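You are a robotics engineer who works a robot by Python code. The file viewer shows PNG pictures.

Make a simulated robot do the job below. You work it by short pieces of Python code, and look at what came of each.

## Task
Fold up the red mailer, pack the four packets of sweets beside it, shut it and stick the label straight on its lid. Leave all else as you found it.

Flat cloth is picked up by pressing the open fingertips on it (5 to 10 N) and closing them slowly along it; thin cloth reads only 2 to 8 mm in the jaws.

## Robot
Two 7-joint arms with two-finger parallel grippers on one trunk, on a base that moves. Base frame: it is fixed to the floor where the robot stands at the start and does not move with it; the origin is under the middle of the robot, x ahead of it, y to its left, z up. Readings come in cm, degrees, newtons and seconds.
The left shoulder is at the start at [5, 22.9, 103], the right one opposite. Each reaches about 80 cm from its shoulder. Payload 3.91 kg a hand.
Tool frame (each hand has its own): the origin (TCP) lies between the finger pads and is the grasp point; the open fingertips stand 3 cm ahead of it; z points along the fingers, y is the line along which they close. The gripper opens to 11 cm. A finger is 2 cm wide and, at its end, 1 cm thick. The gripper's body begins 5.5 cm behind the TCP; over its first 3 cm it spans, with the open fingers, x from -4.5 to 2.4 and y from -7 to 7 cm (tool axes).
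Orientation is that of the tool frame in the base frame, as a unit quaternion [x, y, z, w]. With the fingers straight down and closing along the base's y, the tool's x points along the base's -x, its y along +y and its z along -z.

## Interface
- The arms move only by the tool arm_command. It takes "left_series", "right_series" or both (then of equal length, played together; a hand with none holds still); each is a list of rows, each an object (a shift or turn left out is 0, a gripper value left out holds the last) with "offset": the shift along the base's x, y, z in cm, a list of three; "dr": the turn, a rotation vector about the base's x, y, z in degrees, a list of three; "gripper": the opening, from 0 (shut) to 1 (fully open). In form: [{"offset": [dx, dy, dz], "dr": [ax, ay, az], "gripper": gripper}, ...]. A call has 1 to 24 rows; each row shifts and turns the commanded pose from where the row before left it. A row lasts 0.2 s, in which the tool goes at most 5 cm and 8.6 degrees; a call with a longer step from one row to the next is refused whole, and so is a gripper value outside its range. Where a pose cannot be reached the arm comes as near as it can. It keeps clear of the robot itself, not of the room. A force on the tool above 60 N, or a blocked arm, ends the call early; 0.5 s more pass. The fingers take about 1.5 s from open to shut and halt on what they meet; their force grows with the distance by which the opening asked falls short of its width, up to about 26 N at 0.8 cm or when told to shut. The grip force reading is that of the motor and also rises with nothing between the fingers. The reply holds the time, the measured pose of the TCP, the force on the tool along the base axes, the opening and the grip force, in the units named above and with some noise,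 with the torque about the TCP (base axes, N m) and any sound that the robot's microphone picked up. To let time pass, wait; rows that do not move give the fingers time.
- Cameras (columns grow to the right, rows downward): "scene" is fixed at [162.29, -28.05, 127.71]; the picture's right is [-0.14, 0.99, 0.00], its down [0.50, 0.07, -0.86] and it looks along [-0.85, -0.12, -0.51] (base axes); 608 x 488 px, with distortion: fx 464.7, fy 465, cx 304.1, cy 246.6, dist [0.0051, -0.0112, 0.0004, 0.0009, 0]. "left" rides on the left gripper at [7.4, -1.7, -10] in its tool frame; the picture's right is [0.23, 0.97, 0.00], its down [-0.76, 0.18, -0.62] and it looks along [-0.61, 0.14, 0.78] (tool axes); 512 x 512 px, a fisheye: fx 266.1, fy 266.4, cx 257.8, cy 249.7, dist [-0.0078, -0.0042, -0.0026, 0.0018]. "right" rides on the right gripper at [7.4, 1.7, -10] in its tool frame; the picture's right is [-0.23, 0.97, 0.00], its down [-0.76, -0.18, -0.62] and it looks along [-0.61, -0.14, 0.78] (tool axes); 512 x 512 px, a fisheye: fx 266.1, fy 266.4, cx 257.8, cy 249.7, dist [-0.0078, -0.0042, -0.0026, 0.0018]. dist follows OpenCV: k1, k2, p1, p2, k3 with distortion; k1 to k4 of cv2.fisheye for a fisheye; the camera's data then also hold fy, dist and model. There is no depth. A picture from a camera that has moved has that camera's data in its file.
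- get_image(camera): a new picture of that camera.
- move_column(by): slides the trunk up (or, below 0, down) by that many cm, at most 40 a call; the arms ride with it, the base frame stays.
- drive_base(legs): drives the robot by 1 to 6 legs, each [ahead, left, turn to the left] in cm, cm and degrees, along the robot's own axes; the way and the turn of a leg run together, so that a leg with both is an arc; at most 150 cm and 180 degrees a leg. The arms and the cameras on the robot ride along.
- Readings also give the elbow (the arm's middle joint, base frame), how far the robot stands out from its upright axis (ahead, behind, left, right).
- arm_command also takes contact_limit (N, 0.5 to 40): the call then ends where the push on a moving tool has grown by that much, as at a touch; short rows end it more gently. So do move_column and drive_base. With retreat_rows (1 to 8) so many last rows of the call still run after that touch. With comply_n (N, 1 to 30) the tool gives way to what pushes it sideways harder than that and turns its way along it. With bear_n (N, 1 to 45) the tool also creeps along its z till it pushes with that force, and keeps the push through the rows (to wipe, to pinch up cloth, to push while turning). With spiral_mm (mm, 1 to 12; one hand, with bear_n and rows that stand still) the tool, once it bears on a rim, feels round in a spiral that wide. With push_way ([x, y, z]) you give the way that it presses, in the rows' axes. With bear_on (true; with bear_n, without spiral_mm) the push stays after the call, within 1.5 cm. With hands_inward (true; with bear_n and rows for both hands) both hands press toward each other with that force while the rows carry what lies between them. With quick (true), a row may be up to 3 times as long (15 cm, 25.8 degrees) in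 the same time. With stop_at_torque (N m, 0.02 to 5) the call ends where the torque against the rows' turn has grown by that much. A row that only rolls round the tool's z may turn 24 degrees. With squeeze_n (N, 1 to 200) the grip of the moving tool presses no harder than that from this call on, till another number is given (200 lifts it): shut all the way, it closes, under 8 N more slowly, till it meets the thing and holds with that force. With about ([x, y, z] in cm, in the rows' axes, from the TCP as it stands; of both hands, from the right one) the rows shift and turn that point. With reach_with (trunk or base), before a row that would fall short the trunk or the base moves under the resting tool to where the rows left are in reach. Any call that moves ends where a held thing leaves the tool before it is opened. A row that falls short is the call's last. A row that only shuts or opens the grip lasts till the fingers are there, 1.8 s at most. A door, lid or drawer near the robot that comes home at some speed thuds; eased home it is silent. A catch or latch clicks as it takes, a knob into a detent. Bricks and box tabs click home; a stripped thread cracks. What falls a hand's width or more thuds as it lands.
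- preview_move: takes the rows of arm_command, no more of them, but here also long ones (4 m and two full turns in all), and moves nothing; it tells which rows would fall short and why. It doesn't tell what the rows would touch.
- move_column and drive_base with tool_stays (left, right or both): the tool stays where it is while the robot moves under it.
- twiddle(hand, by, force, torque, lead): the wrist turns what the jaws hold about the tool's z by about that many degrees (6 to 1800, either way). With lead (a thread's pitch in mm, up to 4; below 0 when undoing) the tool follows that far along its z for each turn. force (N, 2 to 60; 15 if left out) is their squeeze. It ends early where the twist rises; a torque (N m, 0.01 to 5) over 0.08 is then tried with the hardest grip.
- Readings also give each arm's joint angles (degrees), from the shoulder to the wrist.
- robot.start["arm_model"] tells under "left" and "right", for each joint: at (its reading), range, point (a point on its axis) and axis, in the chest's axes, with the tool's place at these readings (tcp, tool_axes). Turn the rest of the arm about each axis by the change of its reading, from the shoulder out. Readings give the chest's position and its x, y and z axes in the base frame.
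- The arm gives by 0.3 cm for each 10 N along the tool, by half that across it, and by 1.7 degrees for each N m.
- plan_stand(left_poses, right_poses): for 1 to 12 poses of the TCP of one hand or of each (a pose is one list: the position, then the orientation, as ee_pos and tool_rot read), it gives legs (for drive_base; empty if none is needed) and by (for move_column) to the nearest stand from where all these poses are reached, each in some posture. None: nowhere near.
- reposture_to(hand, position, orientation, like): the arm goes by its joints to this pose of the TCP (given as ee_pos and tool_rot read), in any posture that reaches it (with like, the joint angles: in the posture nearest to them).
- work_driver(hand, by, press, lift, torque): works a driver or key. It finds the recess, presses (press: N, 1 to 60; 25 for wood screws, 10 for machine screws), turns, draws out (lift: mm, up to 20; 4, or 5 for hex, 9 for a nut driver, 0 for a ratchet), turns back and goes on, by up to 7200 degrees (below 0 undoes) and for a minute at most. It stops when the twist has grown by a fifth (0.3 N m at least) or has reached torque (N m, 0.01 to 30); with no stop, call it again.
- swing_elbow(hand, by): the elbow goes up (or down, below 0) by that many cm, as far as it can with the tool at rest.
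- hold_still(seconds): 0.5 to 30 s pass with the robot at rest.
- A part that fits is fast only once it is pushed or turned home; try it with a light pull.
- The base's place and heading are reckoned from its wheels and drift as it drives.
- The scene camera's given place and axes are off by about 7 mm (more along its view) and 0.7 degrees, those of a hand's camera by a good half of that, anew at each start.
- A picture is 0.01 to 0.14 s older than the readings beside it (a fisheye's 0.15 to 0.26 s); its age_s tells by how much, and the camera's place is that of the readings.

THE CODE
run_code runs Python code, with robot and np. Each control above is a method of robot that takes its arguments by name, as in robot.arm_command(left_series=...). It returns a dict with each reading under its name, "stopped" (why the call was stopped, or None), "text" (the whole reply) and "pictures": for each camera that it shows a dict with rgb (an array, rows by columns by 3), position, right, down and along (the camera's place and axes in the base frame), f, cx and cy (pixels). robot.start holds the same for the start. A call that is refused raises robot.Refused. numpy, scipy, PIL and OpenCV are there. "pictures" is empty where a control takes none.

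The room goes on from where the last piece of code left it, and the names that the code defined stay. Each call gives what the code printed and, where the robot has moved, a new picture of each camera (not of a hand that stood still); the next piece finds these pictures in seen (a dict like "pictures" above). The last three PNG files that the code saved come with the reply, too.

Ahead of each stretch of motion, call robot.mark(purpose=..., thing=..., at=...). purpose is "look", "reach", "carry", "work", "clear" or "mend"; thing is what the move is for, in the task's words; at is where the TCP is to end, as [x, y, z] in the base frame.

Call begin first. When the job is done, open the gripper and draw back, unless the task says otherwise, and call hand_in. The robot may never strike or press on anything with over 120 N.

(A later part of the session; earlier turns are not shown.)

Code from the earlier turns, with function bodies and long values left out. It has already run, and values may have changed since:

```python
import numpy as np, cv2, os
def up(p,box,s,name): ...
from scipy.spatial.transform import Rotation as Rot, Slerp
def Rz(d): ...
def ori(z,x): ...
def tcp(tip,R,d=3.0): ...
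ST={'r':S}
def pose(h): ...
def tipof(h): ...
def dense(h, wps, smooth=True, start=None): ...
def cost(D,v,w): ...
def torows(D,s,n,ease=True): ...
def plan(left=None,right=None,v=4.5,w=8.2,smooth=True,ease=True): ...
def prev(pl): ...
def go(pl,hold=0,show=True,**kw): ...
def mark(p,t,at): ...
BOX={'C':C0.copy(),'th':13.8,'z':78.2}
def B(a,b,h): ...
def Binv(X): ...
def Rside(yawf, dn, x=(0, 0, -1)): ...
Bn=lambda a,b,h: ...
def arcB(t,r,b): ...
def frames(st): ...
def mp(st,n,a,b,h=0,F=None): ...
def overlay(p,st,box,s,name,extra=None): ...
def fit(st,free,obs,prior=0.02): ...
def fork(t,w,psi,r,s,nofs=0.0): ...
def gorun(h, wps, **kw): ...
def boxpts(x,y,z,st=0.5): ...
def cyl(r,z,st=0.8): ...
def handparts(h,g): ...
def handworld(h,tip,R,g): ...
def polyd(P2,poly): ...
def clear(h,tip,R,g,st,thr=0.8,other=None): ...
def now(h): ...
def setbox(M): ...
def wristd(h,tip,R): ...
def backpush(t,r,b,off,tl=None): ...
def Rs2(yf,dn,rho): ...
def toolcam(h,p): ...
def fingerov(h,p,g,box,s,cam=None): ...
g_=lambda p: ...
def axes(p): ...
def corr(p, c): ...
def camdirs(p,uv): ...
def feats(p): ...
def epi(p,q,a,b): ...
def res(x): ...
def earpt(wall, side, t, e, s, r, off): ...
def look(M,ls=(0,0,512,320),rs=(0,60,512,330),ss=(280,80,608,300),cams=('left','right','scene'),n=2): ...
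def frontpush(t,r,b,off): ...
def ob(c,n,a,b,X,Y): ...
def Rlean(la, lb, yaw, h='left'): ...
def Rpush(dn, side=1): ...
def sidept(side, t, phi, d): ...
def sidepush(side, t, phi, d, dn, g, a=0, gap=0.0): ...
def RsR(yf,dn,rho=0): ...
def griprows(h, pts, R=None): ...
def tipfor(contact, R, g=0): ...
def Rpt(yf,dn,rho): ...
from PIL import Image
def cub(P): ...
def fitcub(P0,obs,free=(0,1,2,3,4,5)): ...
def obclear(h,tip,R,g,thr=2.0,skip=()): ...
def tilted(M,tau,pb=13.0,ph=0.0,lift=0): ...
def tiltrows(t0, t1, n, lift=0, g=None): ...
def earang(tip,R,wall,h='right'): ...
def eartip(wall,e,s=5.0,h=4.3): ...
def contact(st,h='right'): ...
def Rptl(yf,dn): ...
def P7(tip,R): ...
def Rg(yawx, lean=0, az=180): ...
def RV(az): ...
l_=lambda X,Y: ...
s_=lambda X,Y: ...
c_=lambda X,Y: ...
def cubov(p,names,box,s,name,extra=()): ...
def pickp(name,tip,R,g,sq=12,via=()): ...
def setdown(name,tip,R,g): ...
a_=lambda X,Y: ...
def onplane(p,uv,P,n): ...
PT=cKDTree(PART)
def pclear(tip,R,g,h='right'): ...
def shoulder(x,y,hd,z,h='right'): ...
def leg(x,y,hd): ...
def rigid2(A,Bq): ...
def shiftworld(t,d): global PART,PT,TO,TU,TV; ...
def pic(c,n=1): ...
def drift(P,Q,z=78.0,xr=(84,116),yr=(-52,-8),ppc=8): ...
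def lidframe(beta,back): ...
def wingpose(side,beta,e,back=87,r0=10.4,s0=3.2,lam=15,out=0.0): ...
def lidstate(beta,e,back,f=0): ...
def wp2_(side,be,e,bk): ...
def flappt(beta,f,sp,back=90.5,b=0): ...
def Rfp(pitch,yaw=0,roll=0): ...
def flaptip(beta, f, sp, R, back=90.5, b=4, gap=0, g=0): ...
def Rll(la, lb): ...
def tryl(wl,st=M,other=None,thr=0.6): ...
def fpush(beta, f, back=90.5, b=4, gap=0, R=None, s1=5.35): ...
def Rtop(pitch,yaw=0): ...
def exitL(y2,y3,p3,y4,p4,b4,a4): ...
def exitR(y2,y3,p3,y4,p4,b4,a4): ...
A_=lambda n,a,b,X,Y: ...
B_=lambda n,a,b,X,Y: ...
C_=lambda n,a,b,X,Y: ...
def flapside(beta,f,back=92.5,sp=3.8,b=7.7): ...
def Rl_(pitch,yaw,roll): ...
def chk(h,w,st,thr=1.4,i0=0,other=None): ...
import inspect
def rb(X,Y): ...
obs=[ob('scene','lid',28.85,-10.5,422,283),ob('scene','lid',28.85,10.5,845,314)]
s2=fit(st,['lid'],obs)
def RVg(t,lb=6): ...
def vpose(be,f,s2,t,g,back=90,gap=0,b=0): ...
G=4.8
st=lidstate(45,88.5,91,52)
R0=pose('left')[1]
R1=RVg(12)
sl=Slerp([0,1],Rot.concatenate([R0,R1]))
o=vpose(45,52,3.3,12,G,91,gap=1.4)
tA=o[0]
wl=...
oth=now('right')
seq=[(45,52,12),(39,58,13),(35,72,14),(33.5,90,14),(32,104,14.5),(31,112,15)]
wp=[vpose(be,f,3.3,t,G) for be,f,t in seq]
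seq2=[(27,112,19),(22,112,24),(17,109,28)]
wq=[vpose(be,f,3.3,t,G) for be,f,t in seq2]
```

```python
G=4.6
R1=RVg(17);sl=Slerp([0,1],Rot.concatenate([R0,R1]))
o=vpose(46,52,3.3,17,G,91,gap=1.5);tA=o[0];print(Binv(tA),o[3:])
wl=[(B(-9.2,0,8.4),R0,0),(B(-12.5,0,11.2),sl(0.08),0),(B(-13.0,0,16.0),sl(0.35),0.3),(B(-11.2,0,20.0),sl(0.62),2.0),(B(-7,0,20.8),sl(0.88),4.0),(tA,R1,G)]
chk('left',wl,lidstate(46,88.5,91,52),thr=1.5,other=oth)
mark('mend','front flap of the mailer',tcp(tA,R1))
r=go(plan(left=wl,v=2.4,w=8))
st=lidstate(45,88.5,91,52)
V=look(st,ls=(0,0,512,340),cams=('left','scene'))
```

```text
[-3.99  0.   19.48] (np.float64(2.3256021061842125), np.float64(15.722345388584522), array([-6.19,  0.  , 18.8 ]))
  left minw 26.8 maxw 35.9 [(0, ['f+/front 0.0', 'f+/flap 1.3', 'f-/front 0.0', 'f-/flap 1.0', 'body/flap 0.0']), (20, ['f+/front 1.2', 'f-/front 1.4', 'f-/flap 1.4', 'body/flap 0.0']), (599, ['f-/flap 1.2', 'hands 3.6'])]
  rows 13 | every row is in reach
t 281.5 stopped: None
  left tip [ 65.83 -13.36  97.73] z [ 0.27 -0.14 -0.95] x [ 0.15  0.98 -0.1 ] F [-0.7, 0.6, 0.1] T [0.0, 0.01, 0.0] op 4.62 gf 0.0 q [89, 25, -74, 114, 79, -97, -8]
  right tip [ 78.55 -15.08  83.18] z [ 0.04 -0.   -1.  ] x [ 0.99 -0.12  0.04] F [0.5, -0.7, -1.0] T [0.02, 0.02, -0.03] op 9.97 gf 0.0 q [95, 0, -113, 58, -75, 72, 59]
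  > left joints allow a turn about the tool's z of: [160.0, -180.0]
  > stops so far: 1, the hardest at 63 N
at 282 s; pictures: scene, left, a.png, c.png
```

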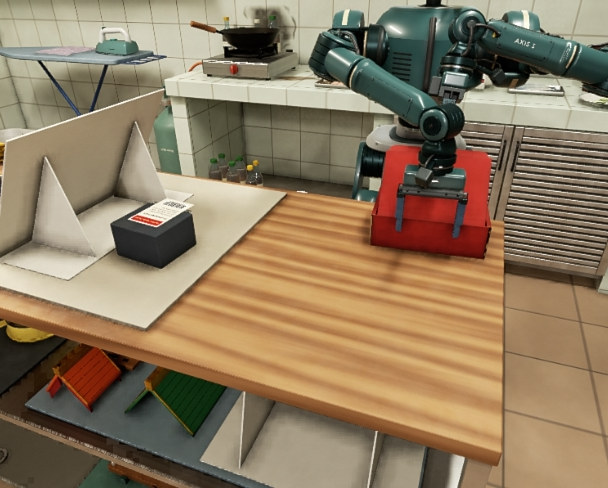

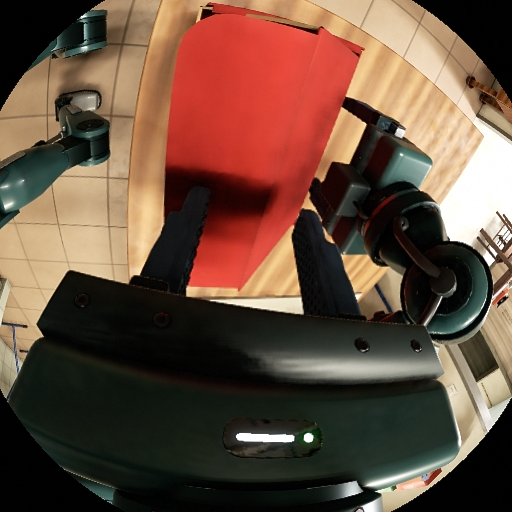

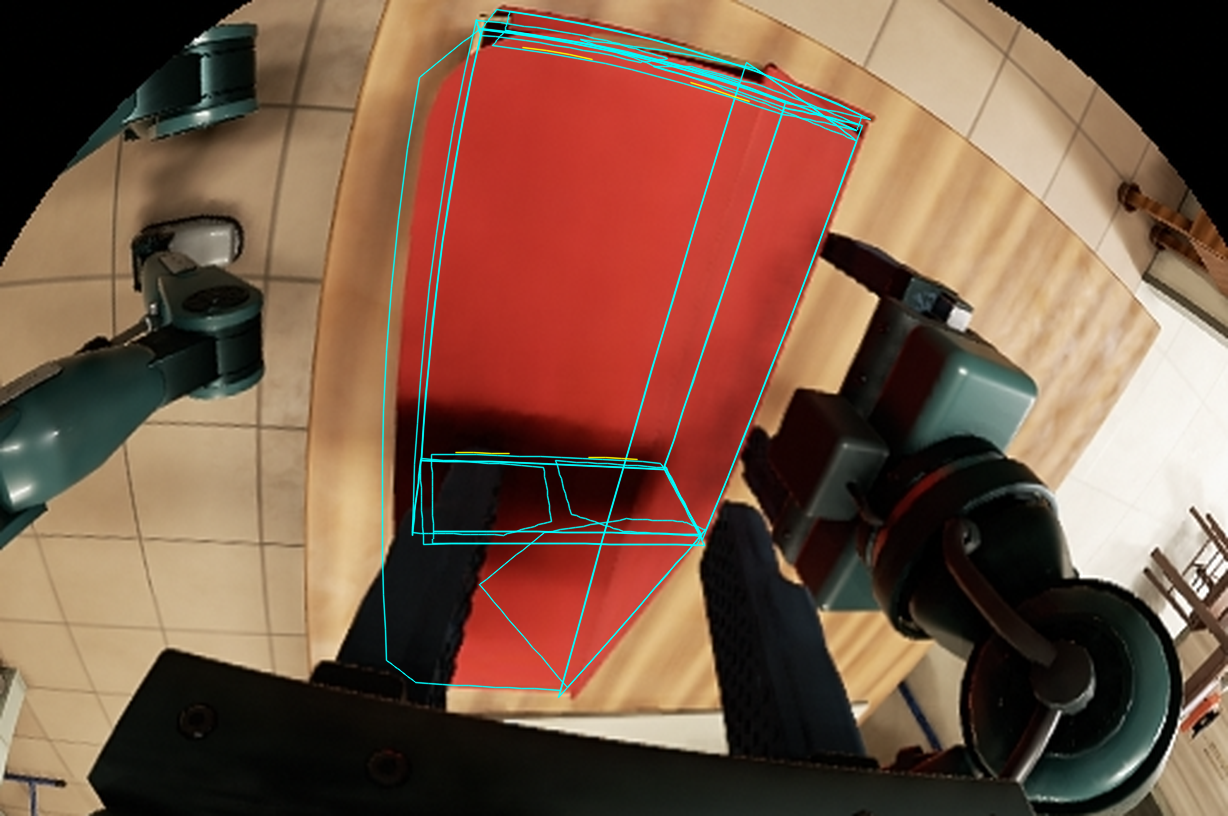

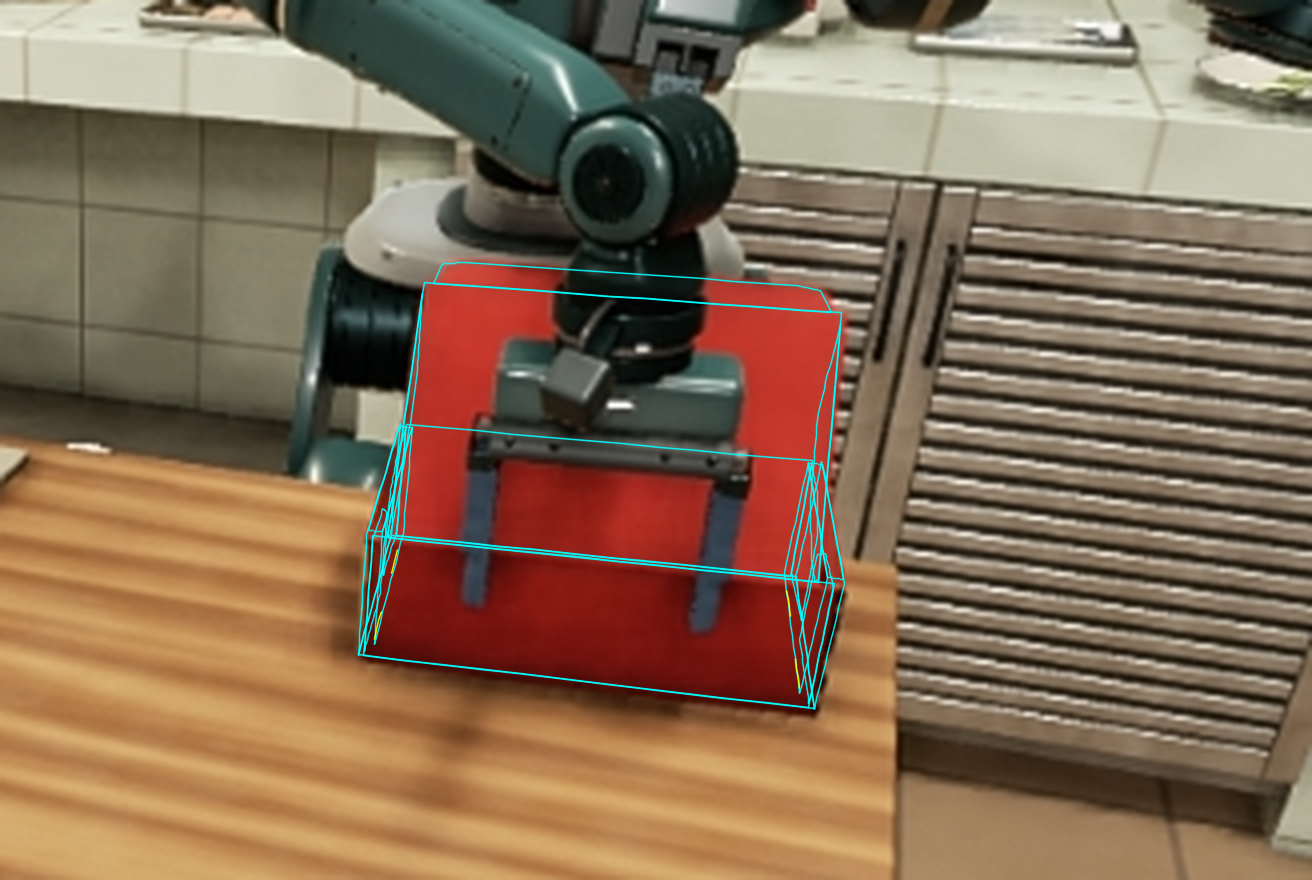

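```python
obs=[ob('left','lid',28.85,10.5,768,68),ob('left','lid',28.85,-10.5,570,697),ob('scene','lid',28.85,-10.5,425,284),ob('scene','lid',28.85,10.5,845,314)]
s2=fit(st,['lid','back'],obs);print('beta',180-s2['back']-s2['lid'])
BK=89.3
seq=[(45,53,17),(39,59,17),(35,72,17),(33.5,90,17),(32,104,17),(30.5,112,17.5)]
wp=[vpose(be,f,3.3,t,G,BK) for be,f,t in seq]
for s,w in zip(seq,wp): print(s,Binv(w[0]).round(2),round(w[3],2),round(w[4],1))
mark('work','front flap of the mailer',tcp(wp[-1][0],wp[-1][1]))
r=go(plan(left=[(w[0],w[1],None) for w in wp],v=1.0,w=8),hold=0,contact_limit=18)
st=lidstate(30.5,88.5,BK,112)
V=look(st,ls=(60,0,460,320),cams=('left','scene'))
```

```text
{'lid': 46.94, 'back': 87.66} res [[-0.4, 0.7], [0.4, 0.4], [-0.5, -0.1], [-0.8, 0.1]]
beta 45.40064719138118
(45, 53, 17) [-3.8   0.   17.69] 1.33 14.4
(39, 59, 17) [-4.69  0.   15.89] 0.86 13.7
(35, 72, 17) [-4.9  0.  14.2] 0.31 12.8
(33.5, 90, 17) [-4.35 -0.   13.06] -0.0 11.7
(32, 104, 17) [-3.78  0.   12.29] -0.04 10.8
(30.5, 112, 17.5) [-3.46  0.   11.82] 0.02 10.3
t 285.2 stopped: None
  left tip [ 66.17 -13.25  90.04] z [ 0.27 -0.14 -0.95] x [ 0.15  0.98 -0.1 ] F [-4.4, 0.1, 4.1] T [0.04, 0.21, 0.04] op 4.68 gf 1.4 q [82, 27, -82, 116, 70, -89, -8]
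  right tip [ 78.59 -15.1   83.22] z [ 0.04 -0.   -1.  ] x [ 0.99 -0.13  0.04] F [2.5, -0.3, -0.7] T [0.02, 0.0, -0.02] op 9.97 gf 0.2 q [95, 0, -113, 58, -74, 72, 59]
  > left joints allow a turn about the tool's z of: [170.0, -190.0]
  > stops so far: 1, the hardest at 63 N
at 285 s; pictures: scene, left, a.png, c.png
```

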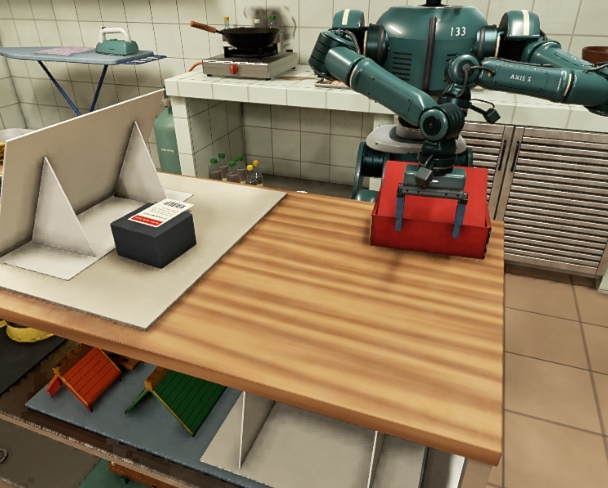

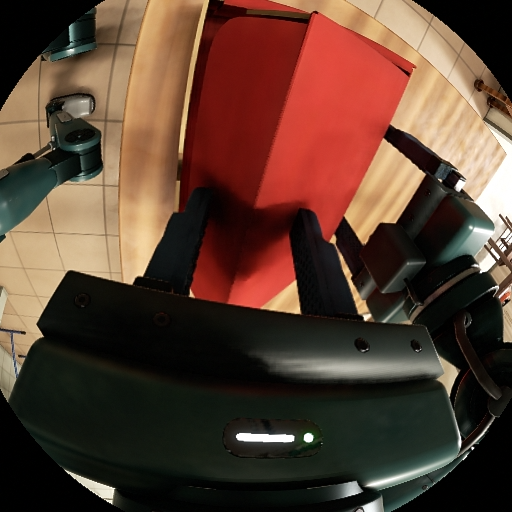

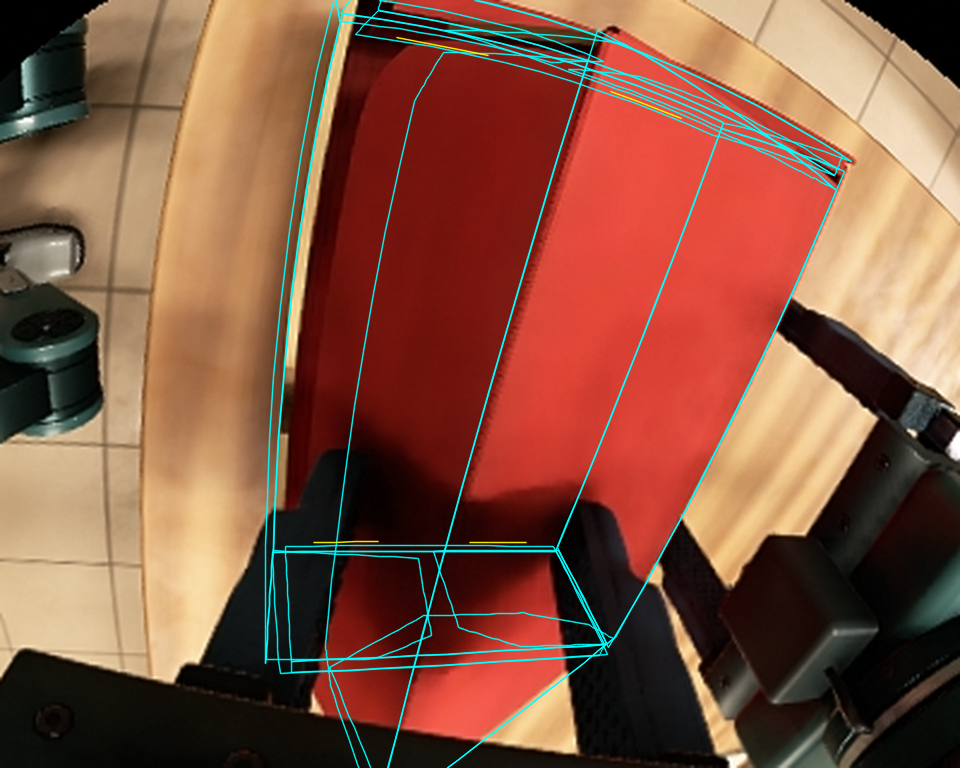

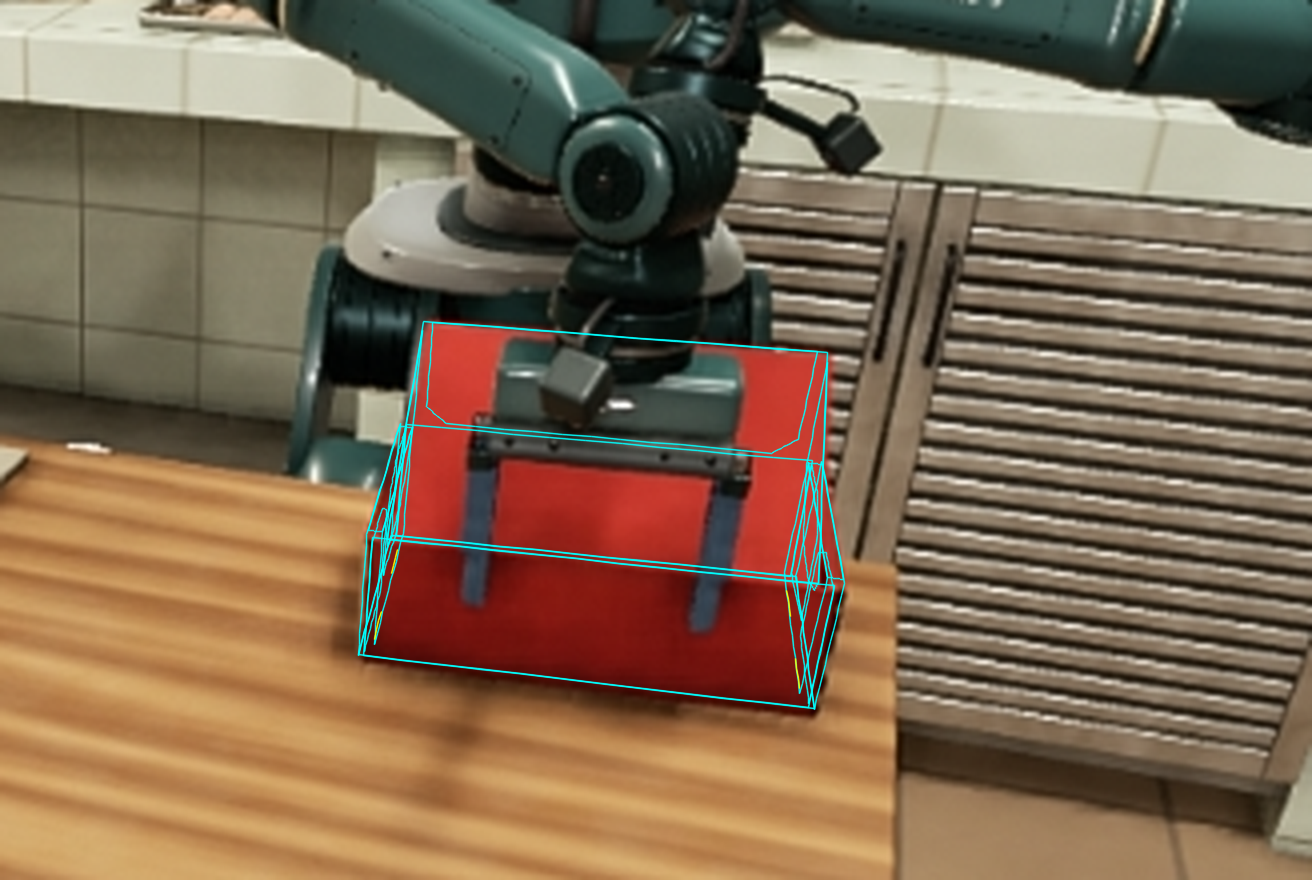

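```python
p=pic('left',3);c=Binv(p['position']);print(c,Binv(tipof('left')))
im=np.array(up(p,(150,0,350,220),5,'b.png')).astype(float)
Image.fromarray((255*(im/255)**0.6).astype(np.uint8)).save('b.png')
g=p['rgb'].astype(float)
for row in(60,100,140): print(row,[(u,int(g[row,u,0]),int(g[row,u,1])) for u in range(176,216)])
```

```text
[-8.54  8.91 22.91] [-3.76  0.05 11.82]
60 [(176, 156, 108), (177, 155, 106), (178, 154, 105), (179, 149, 101), (180, 143, 96), (181, 139, 94), (182, 135, 90), (183, 131, 86), (184, 127, 83), (185, 120, 78), (186, 118, 77), (187, 116, 75), (188, 113, 73), (189, 108, 67), (190, 135, 94), (191, 195, 155), (192, 211, 173), (193, 206, 171), (194, 210, 174), (195, 198, 160), (196, 119, 79), (197, 52, 9), (198, 53, 6), (199, 59, 8), (200, 57, 6), (201, 57, 6), (202, 58, 7), (203, 57, 6), (204, 58, 6), (205, 58, 5), (206, 64, 3), (207, 81, 11), (208, 101, 21), (209, 104, 18), (210, 106, 18), (211, 106, 17), (212, 107, 18), (213, 108, 18), (214, 109, 18), (215, 109, 18)]
100 [(176, 133, 86), (177, 128, 81), (178, 124, 78), (179, 119, 74), (180, 114, 70), (181, 109, 66), (182, 106, 63), (183, 107, 65), (184, 146, 105), (185, 225, 188), (186, 216, 181), (187, 217, 183), (188, 228, 192), (189, 133, 92), (190, 69, 23), (191, 51, 3), (192, 51, 2), (193, 52, 4), (194, 53, 5), (195, 53, 3), (196, 55, 3), (197, 62, 6), (198, 62, 3), (199, 71, 4), (200, 96, 19), (201, 102, 18), (202, 105, 17), (203, 105, 17), (204, 105, 16), (205, 106, 16), (206, 107, 17), (207, 108, 17), (208, 110, 18), (209, 110, 17), (210, 110, 17), (211, 111, 18), (212, 111, 17), (213, 112, 18), (214, 112, 18), (215, 112, 18)]
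140 [(176, 102, 62), (177, 97, 57), (178, 90, 51), (179, 154, 118), (180, 232, 200), (181, 234, 205), (182, 234, 206), (183, 248, 218), (184, 86, 47), (185, 55, 6), (186, 63, 6), (187, 68, 7), (188, 73, 7), (189, 77, 7), (190, 80, 7), (191, 81, 8), (192, 80, 6), (193, 85, 9), (194, 91, 13), (195, 96, 16), (196, 96, 15), (197, 95, 15), (198, 96, 15), (199, 95, 15), (200, 95, 15), (201, 95, 15), (202, 95, 15), (203, 95, 14), (204, 96, 14), (205, 96, 14), (206, 97, 14), (207, 99, 14), (208, 100, 14), (209, 101, 14), (210, 101, 15), (211, 104, 17), (212, 105, 17), (213, 105, 17), (214, 107, 17), (215, 107, 16)]
at 285 s; pictures: b.png
```

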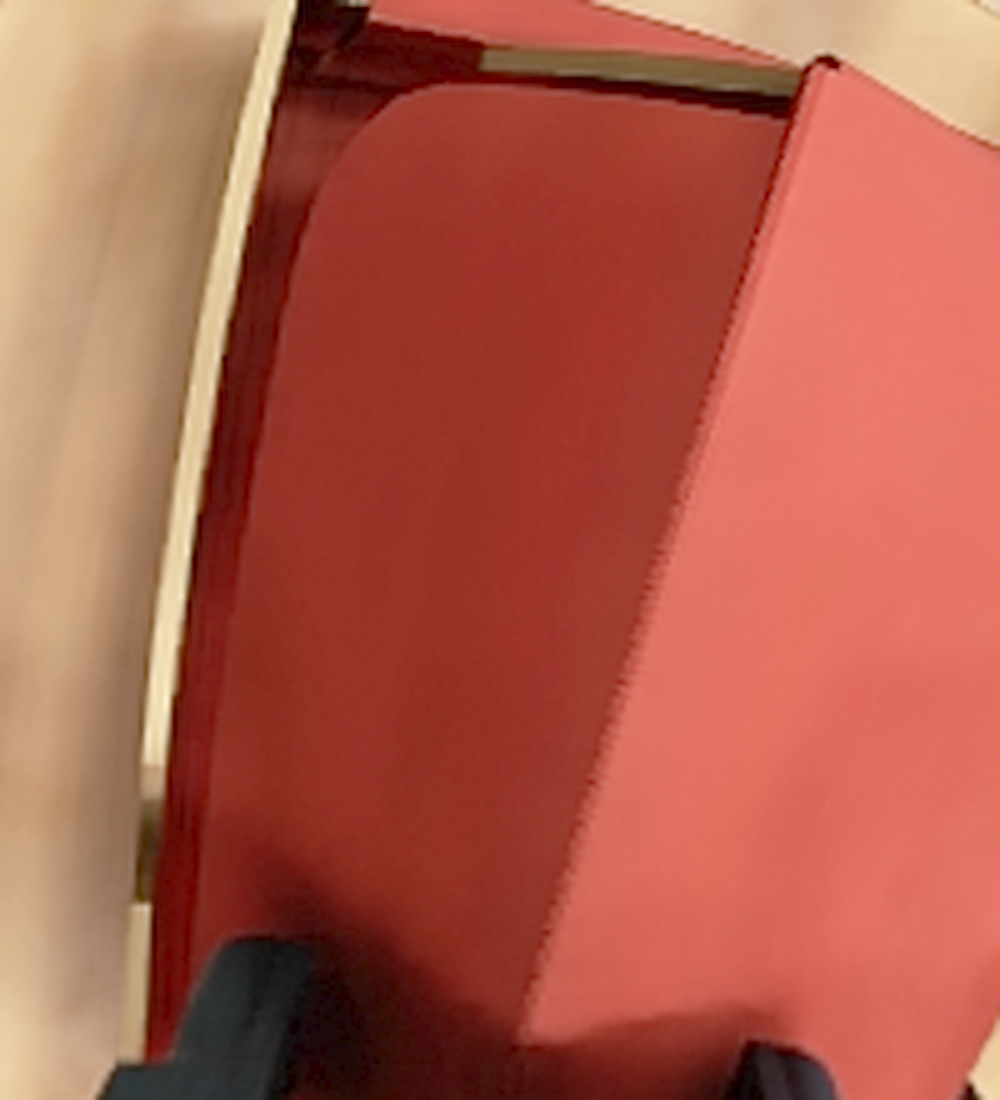

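```python
seq2=[(27,112,20.5),(22,111,24.5),(17,108,28)]
wq=[vpose(be,f,3.3,t,G,BK) for be,f,t in seq2]
for s,w in zip(seq2,wq): print(s,Binv(w[0]).round(2),round(w[3],2),round(w[4],1))
mark('work','lid of the mailer',tcp(wq[-1][0],wq[-1][1]))
r=go(plan(left=[(w[0],w[1],None) for w in wq],v=0.7,w=3.5),contact_limit=9)
st=lidstate(17,88.5,BK,103)
V=look(st,ls=(60,0,460,320),cams=('left','scene'))
print(Binv(tipof('left')))
```

```text
(27, 112, 20.5) [-3.73 -0.   11.13] -0.01 10.3
(22, 111, 24.5) [-4.08  0.   10.1 ] -0.08 10.3
(17, 108, 28) [-4.45 -0.    9.04] -0.21 10.4
t 287.2 stopped: None
  left tip [ 65.81 -13.17  87.36] z [ 0.46 -0.16 -0.87] x [ 0.17  0.98 -0.09] F [-3.0, 0.8, 2.7] T [0.0, -0.01, 0.04] op 4.74 gf 3.4 q [78, 28, -88, 124, 51, -88, 1]
  right tip [ 78.54 -15.14  83.21] z [ 0.04 -0.   -1.  ] x [ 0.99 -0.13  0.04] F [2.0, -1.4, 0.3] T [0.02, 0.0, -0.01] op 9.97 gf 0.0 q [95, 0, -113, 58, -74, 72, 59]
  > left joints allow a turn about the tool's z of: [220.0, -210.0]
  > stops so far: 1, the hardest at 63 N
[-4.14  0.09  9.14]
at 287 s; pictures: scene, left, a.png, c.png
```

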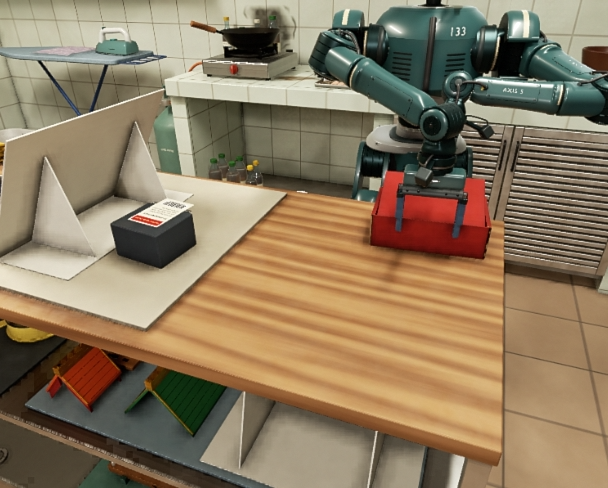

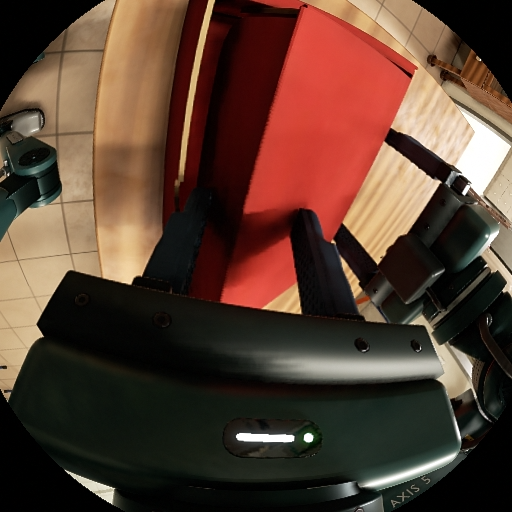

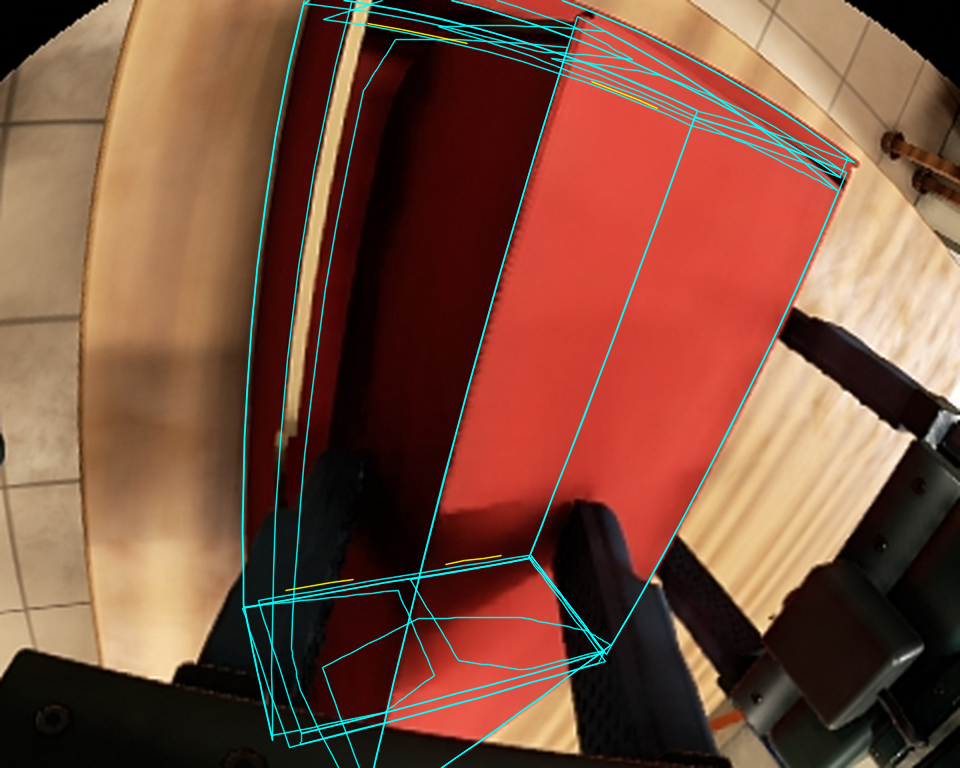

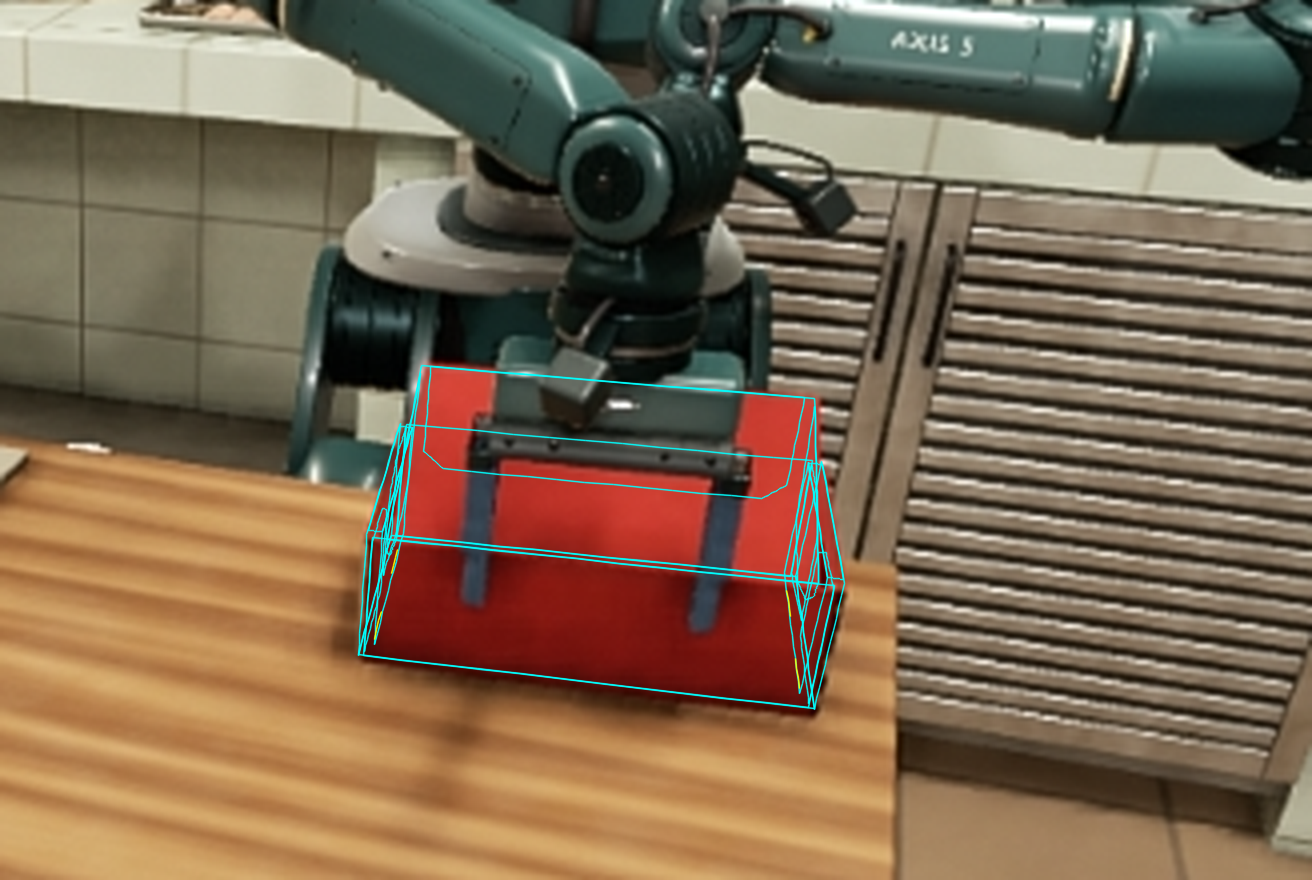

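```python
def lidpress(be,t,g,r_=10.0,back=BK):
    H,rh,sh=lidframe(be,back);P1=H+r_*rh-0.25*sh;u=np.array([np.cos(np.radians(t)),0,np.sin(np.radians(t))])
    return B(*(P1-g/2*u)),RVg(t),g
seq3=[(15,22,5.3),(10,14,6.1),(5,10,6.4),(0,8,6.4),(-3,8,6.4)]
w3=[lidpress(*s) for s in seq3]
for s,w in zip(seq3,w3): print(s,Binv(w[0]).round(2),clear('left',*w,lidstate(s[0],88.5,BK,95),thr=0.9,other=oth))
pl=plan(left=w3,v=0.7,w=4);prev(pl)
mark('work','lid of the mailer',tcp(w3[-1][0],w3[-1][1]))
r=go(pl,contact_limit=9)
st=lidstate(0,88.5,BK,90)
V=look(st,ls=(60,0,460,320),cams=('left','scene'))
print(Binv(tipof('left')))
```

```text
(15, 22, 5.3) [-4.57  0.    8.89] ['f+/lid 0.0', 'f-/front 0.5', 'f-/flap 0.0']
(10, 14, 6.1) [-5.28  0.    8.29] ['f+/lid 0.0', 'f-/front 0.5']
(5, 10, 6.4) [-5.61 -0.    7.61] ['f+/lid 0.0', 'f-/front 0.4']
(0, 8, 6.4) [-5.68 -0.    6.85] ['f+/lid 0.0', 'f-/front 0.6']
(-3, 8, 6.4) [-5.68  0.    6.33] ['f+/lid 0.0', 'f-/front 0.6']
rows 8 | every row is in reach
t 289.8 stopped: None
  left tip [ 64.38 -13.05  84.67] z [ 0.14 -0.13 -0.98] x [ 0.14  0.98 -0.11] F [1.4, 0.1, 3.6] T [-0.02, -0.19, -0.01] op 6.44 gf 1.4 q [76, 27, -84, 113, 71, -87, -10]
  right tip [ 78.45 -15.23  83.18] z [ 0.04 -0.   -1.  ] x [ 0.99 -0.12  0.04] F [-0.7, 0.3, 0.0] T [-0.02, 0.01, 0.03] op 9.97 gf 0.0 q [95, 0, -113, 58, -74, 72, 59]
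  > left joints allow a turn about the tool's z of: [160.0, -200.0]
  > stops so far: 1, the hardest at 63 N
[-5.57  0.03  6.45]
at 290 s; pictures: scene, left, a.png, c.png
```

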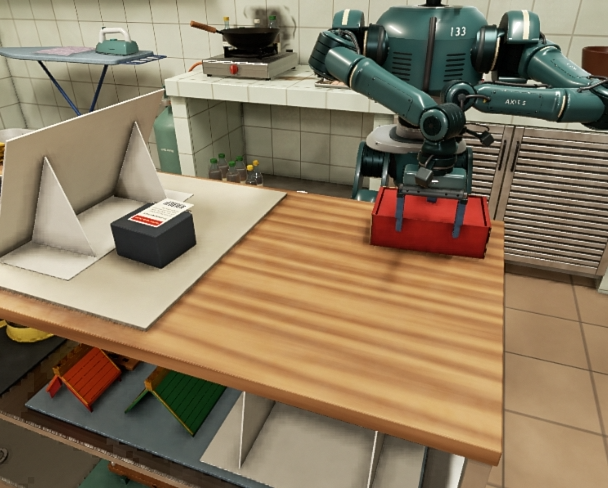

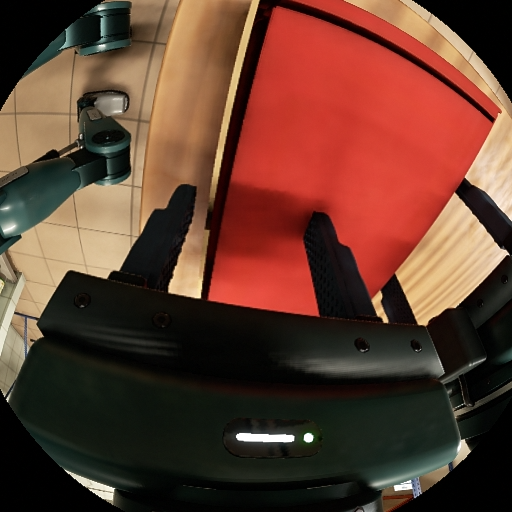

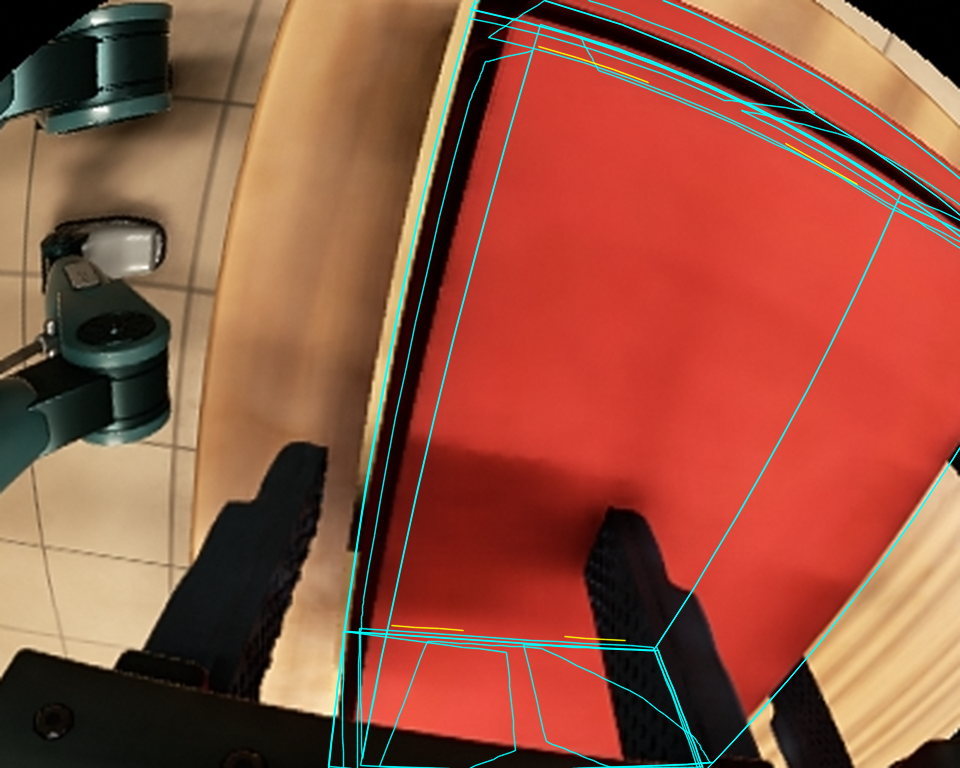

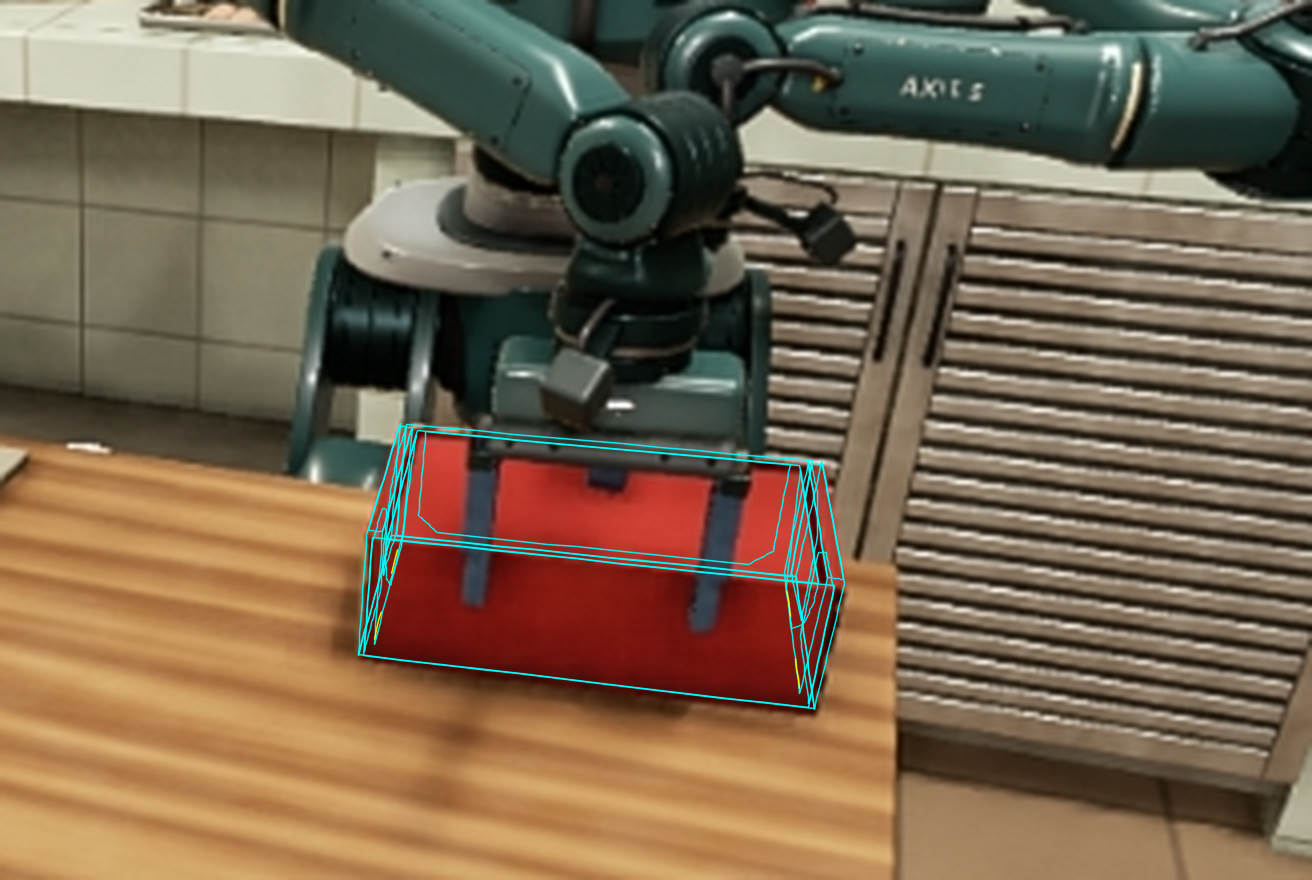

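```python
pS=pic('scene',4)
up(pS,(95,180,215,275),10,'a.png')
print(PT.data.min(0),PT.data.max(0))
for z in (80,85,90,95,100,105):
    Q=PT.data[np.abs(PT.data[:,2]-z)<1];
    if len(Q): i=Q[:,0].argmin();j=Q[:,1].argmax();print(z,Q[i].round(1),Q[j].round(1))
print(ST['r']['text'])
```

```text
[  52.32 -104.25   78.96] [ 96.34 -74.93 105.58]
80 [ 52.3 -93.3  79.3] [ 65.2 -76.6  79.3]
85 [ 53.3 -89.8  84.2] [ 64.8 -77.5  84.2]
90 [ 54.2 -86.4  89.1] [ 64.4 -78.4  89.3]
95 [ 55.2 -83.   94. ] [ 64.  -79.3  94.2]
100 [ 56.2 -79.3  99.4] [ 56.5 -78.3 100.7]
105 [ 57.2 -75.9 104.2] [ 57.4 -74.9 105.6]
time_s: 289.8
left_ee_pos: [63.97, -12.67, 87.62]
left_tool_rot: [0.748, 0.657, 0.009, 0.093]
left_force: [1.4, 0.1, 3.6]
left_ft_torque: [-0.02, -0.19, -0.01]
left_opening: 6.44
left_finger_force: 1.4
left_joint angles: [76.0, 26.9, -84.1, 112.6, 70.7, -86.6, -9.5]
left_elbow: [58.23, 19.44, 104.13]
right_ee_pos: [78.34, -15.22, 86.18]
right_tool_rot: [0.998, -0.062, 0.019, 0.001]
right_force: [-0.7, 0.3, 0.0]
right_ft_torque: [-0.02, 0.01, 0.03]
right_opening: 9.97
right_finger_force: 0.0
right_joint angles: [95.3, -0.4, -113.4, 58.4, -74.4, 72.1, 59.3]
right_elbow: [58.27, -36.6, 113.22]
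left joints allow a turn about the tool's z of: [160.0, -200.0]
trunk travel left (down, up): [-33.1, 17.2]
robot x, y, heading: [23.75, -13.76, -3.5]
stands out: [64.3, 29.5, 40.9, 29.5]
chest position: [23.63, -13.63, 111.07]
chest axes: [[0.9983, -0.0591, 0.0002], [0.0591, 0.9983, 0.0], [-0.0002, 0.0, 1.0]]
stops so far: 1, the hardest at 63 N
at 290 s; pictures: a.png
```

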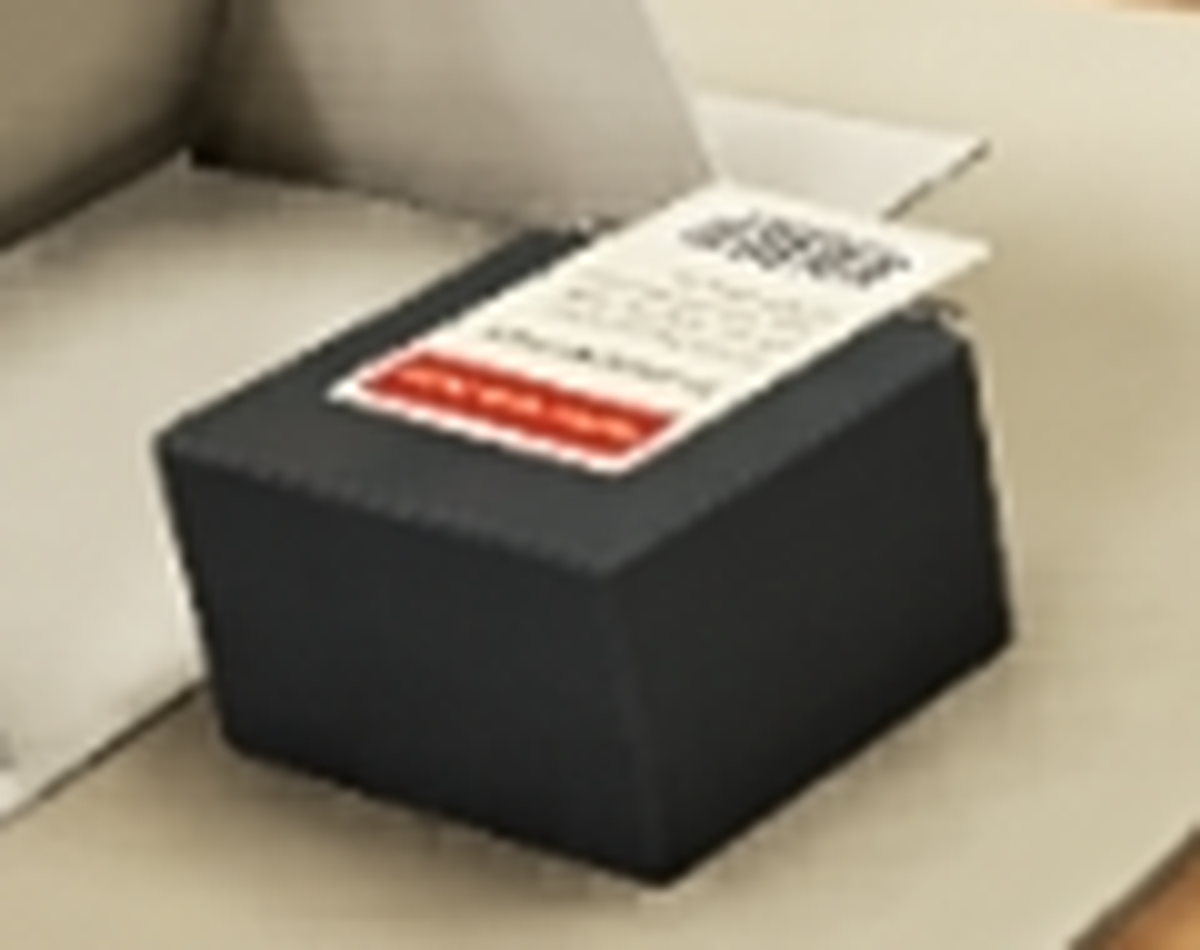

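```python
t0=tipof('left');R0=pose('left')[1]
t1=t0+np.array([0,0,3.0])
mark('clear','lid of the mailer',tcp(t1,R0))
r=go({'left_series':[{'offset':[0,0,0.4]},{'offset':[0,0,0.8]},{'offset':[0,0,1.1]},{'offset':[0,0,0.7]}]})
st=lidstate(0,88.5,91,90)
V=look(st,ls=(60,0,512,320),cams=('left','scene'),ss=(360,170,510,270))
up(V['scene'],(360,170,510,270),8,'b.png')
```

```text
t 291.0 stopped: None
  left tip [ 64.37 -13.    87.42] z [ 0.13 -0.13 -0.98] x [ 0.14  0.98 -0.11] F [0.7, -0.1, -0.1] T [0.03, 0.02, 0.02] op 6.39 gf 0.1 q [78, 27, -82, 113, 75, -89, -9]
  right tip [ 78.46 -15.22  83.18] z [ 0.04 -0.   -1.  ] x [ 0.99 -0.12  0.04] F [-0.4, -0.3, -0.2] T [-0.01, -0.03, -0.01] op 9.97 gf 0.1 q [95, 0, -113, 58, -74, 72, 59]
  > left joints allow a turn about the tool's z of: [160.0, -190.0]
  > stops so far: 1, the hardest at 63 N
at 291 s; pictures: scene, left, a.png, c.png, b.png
```

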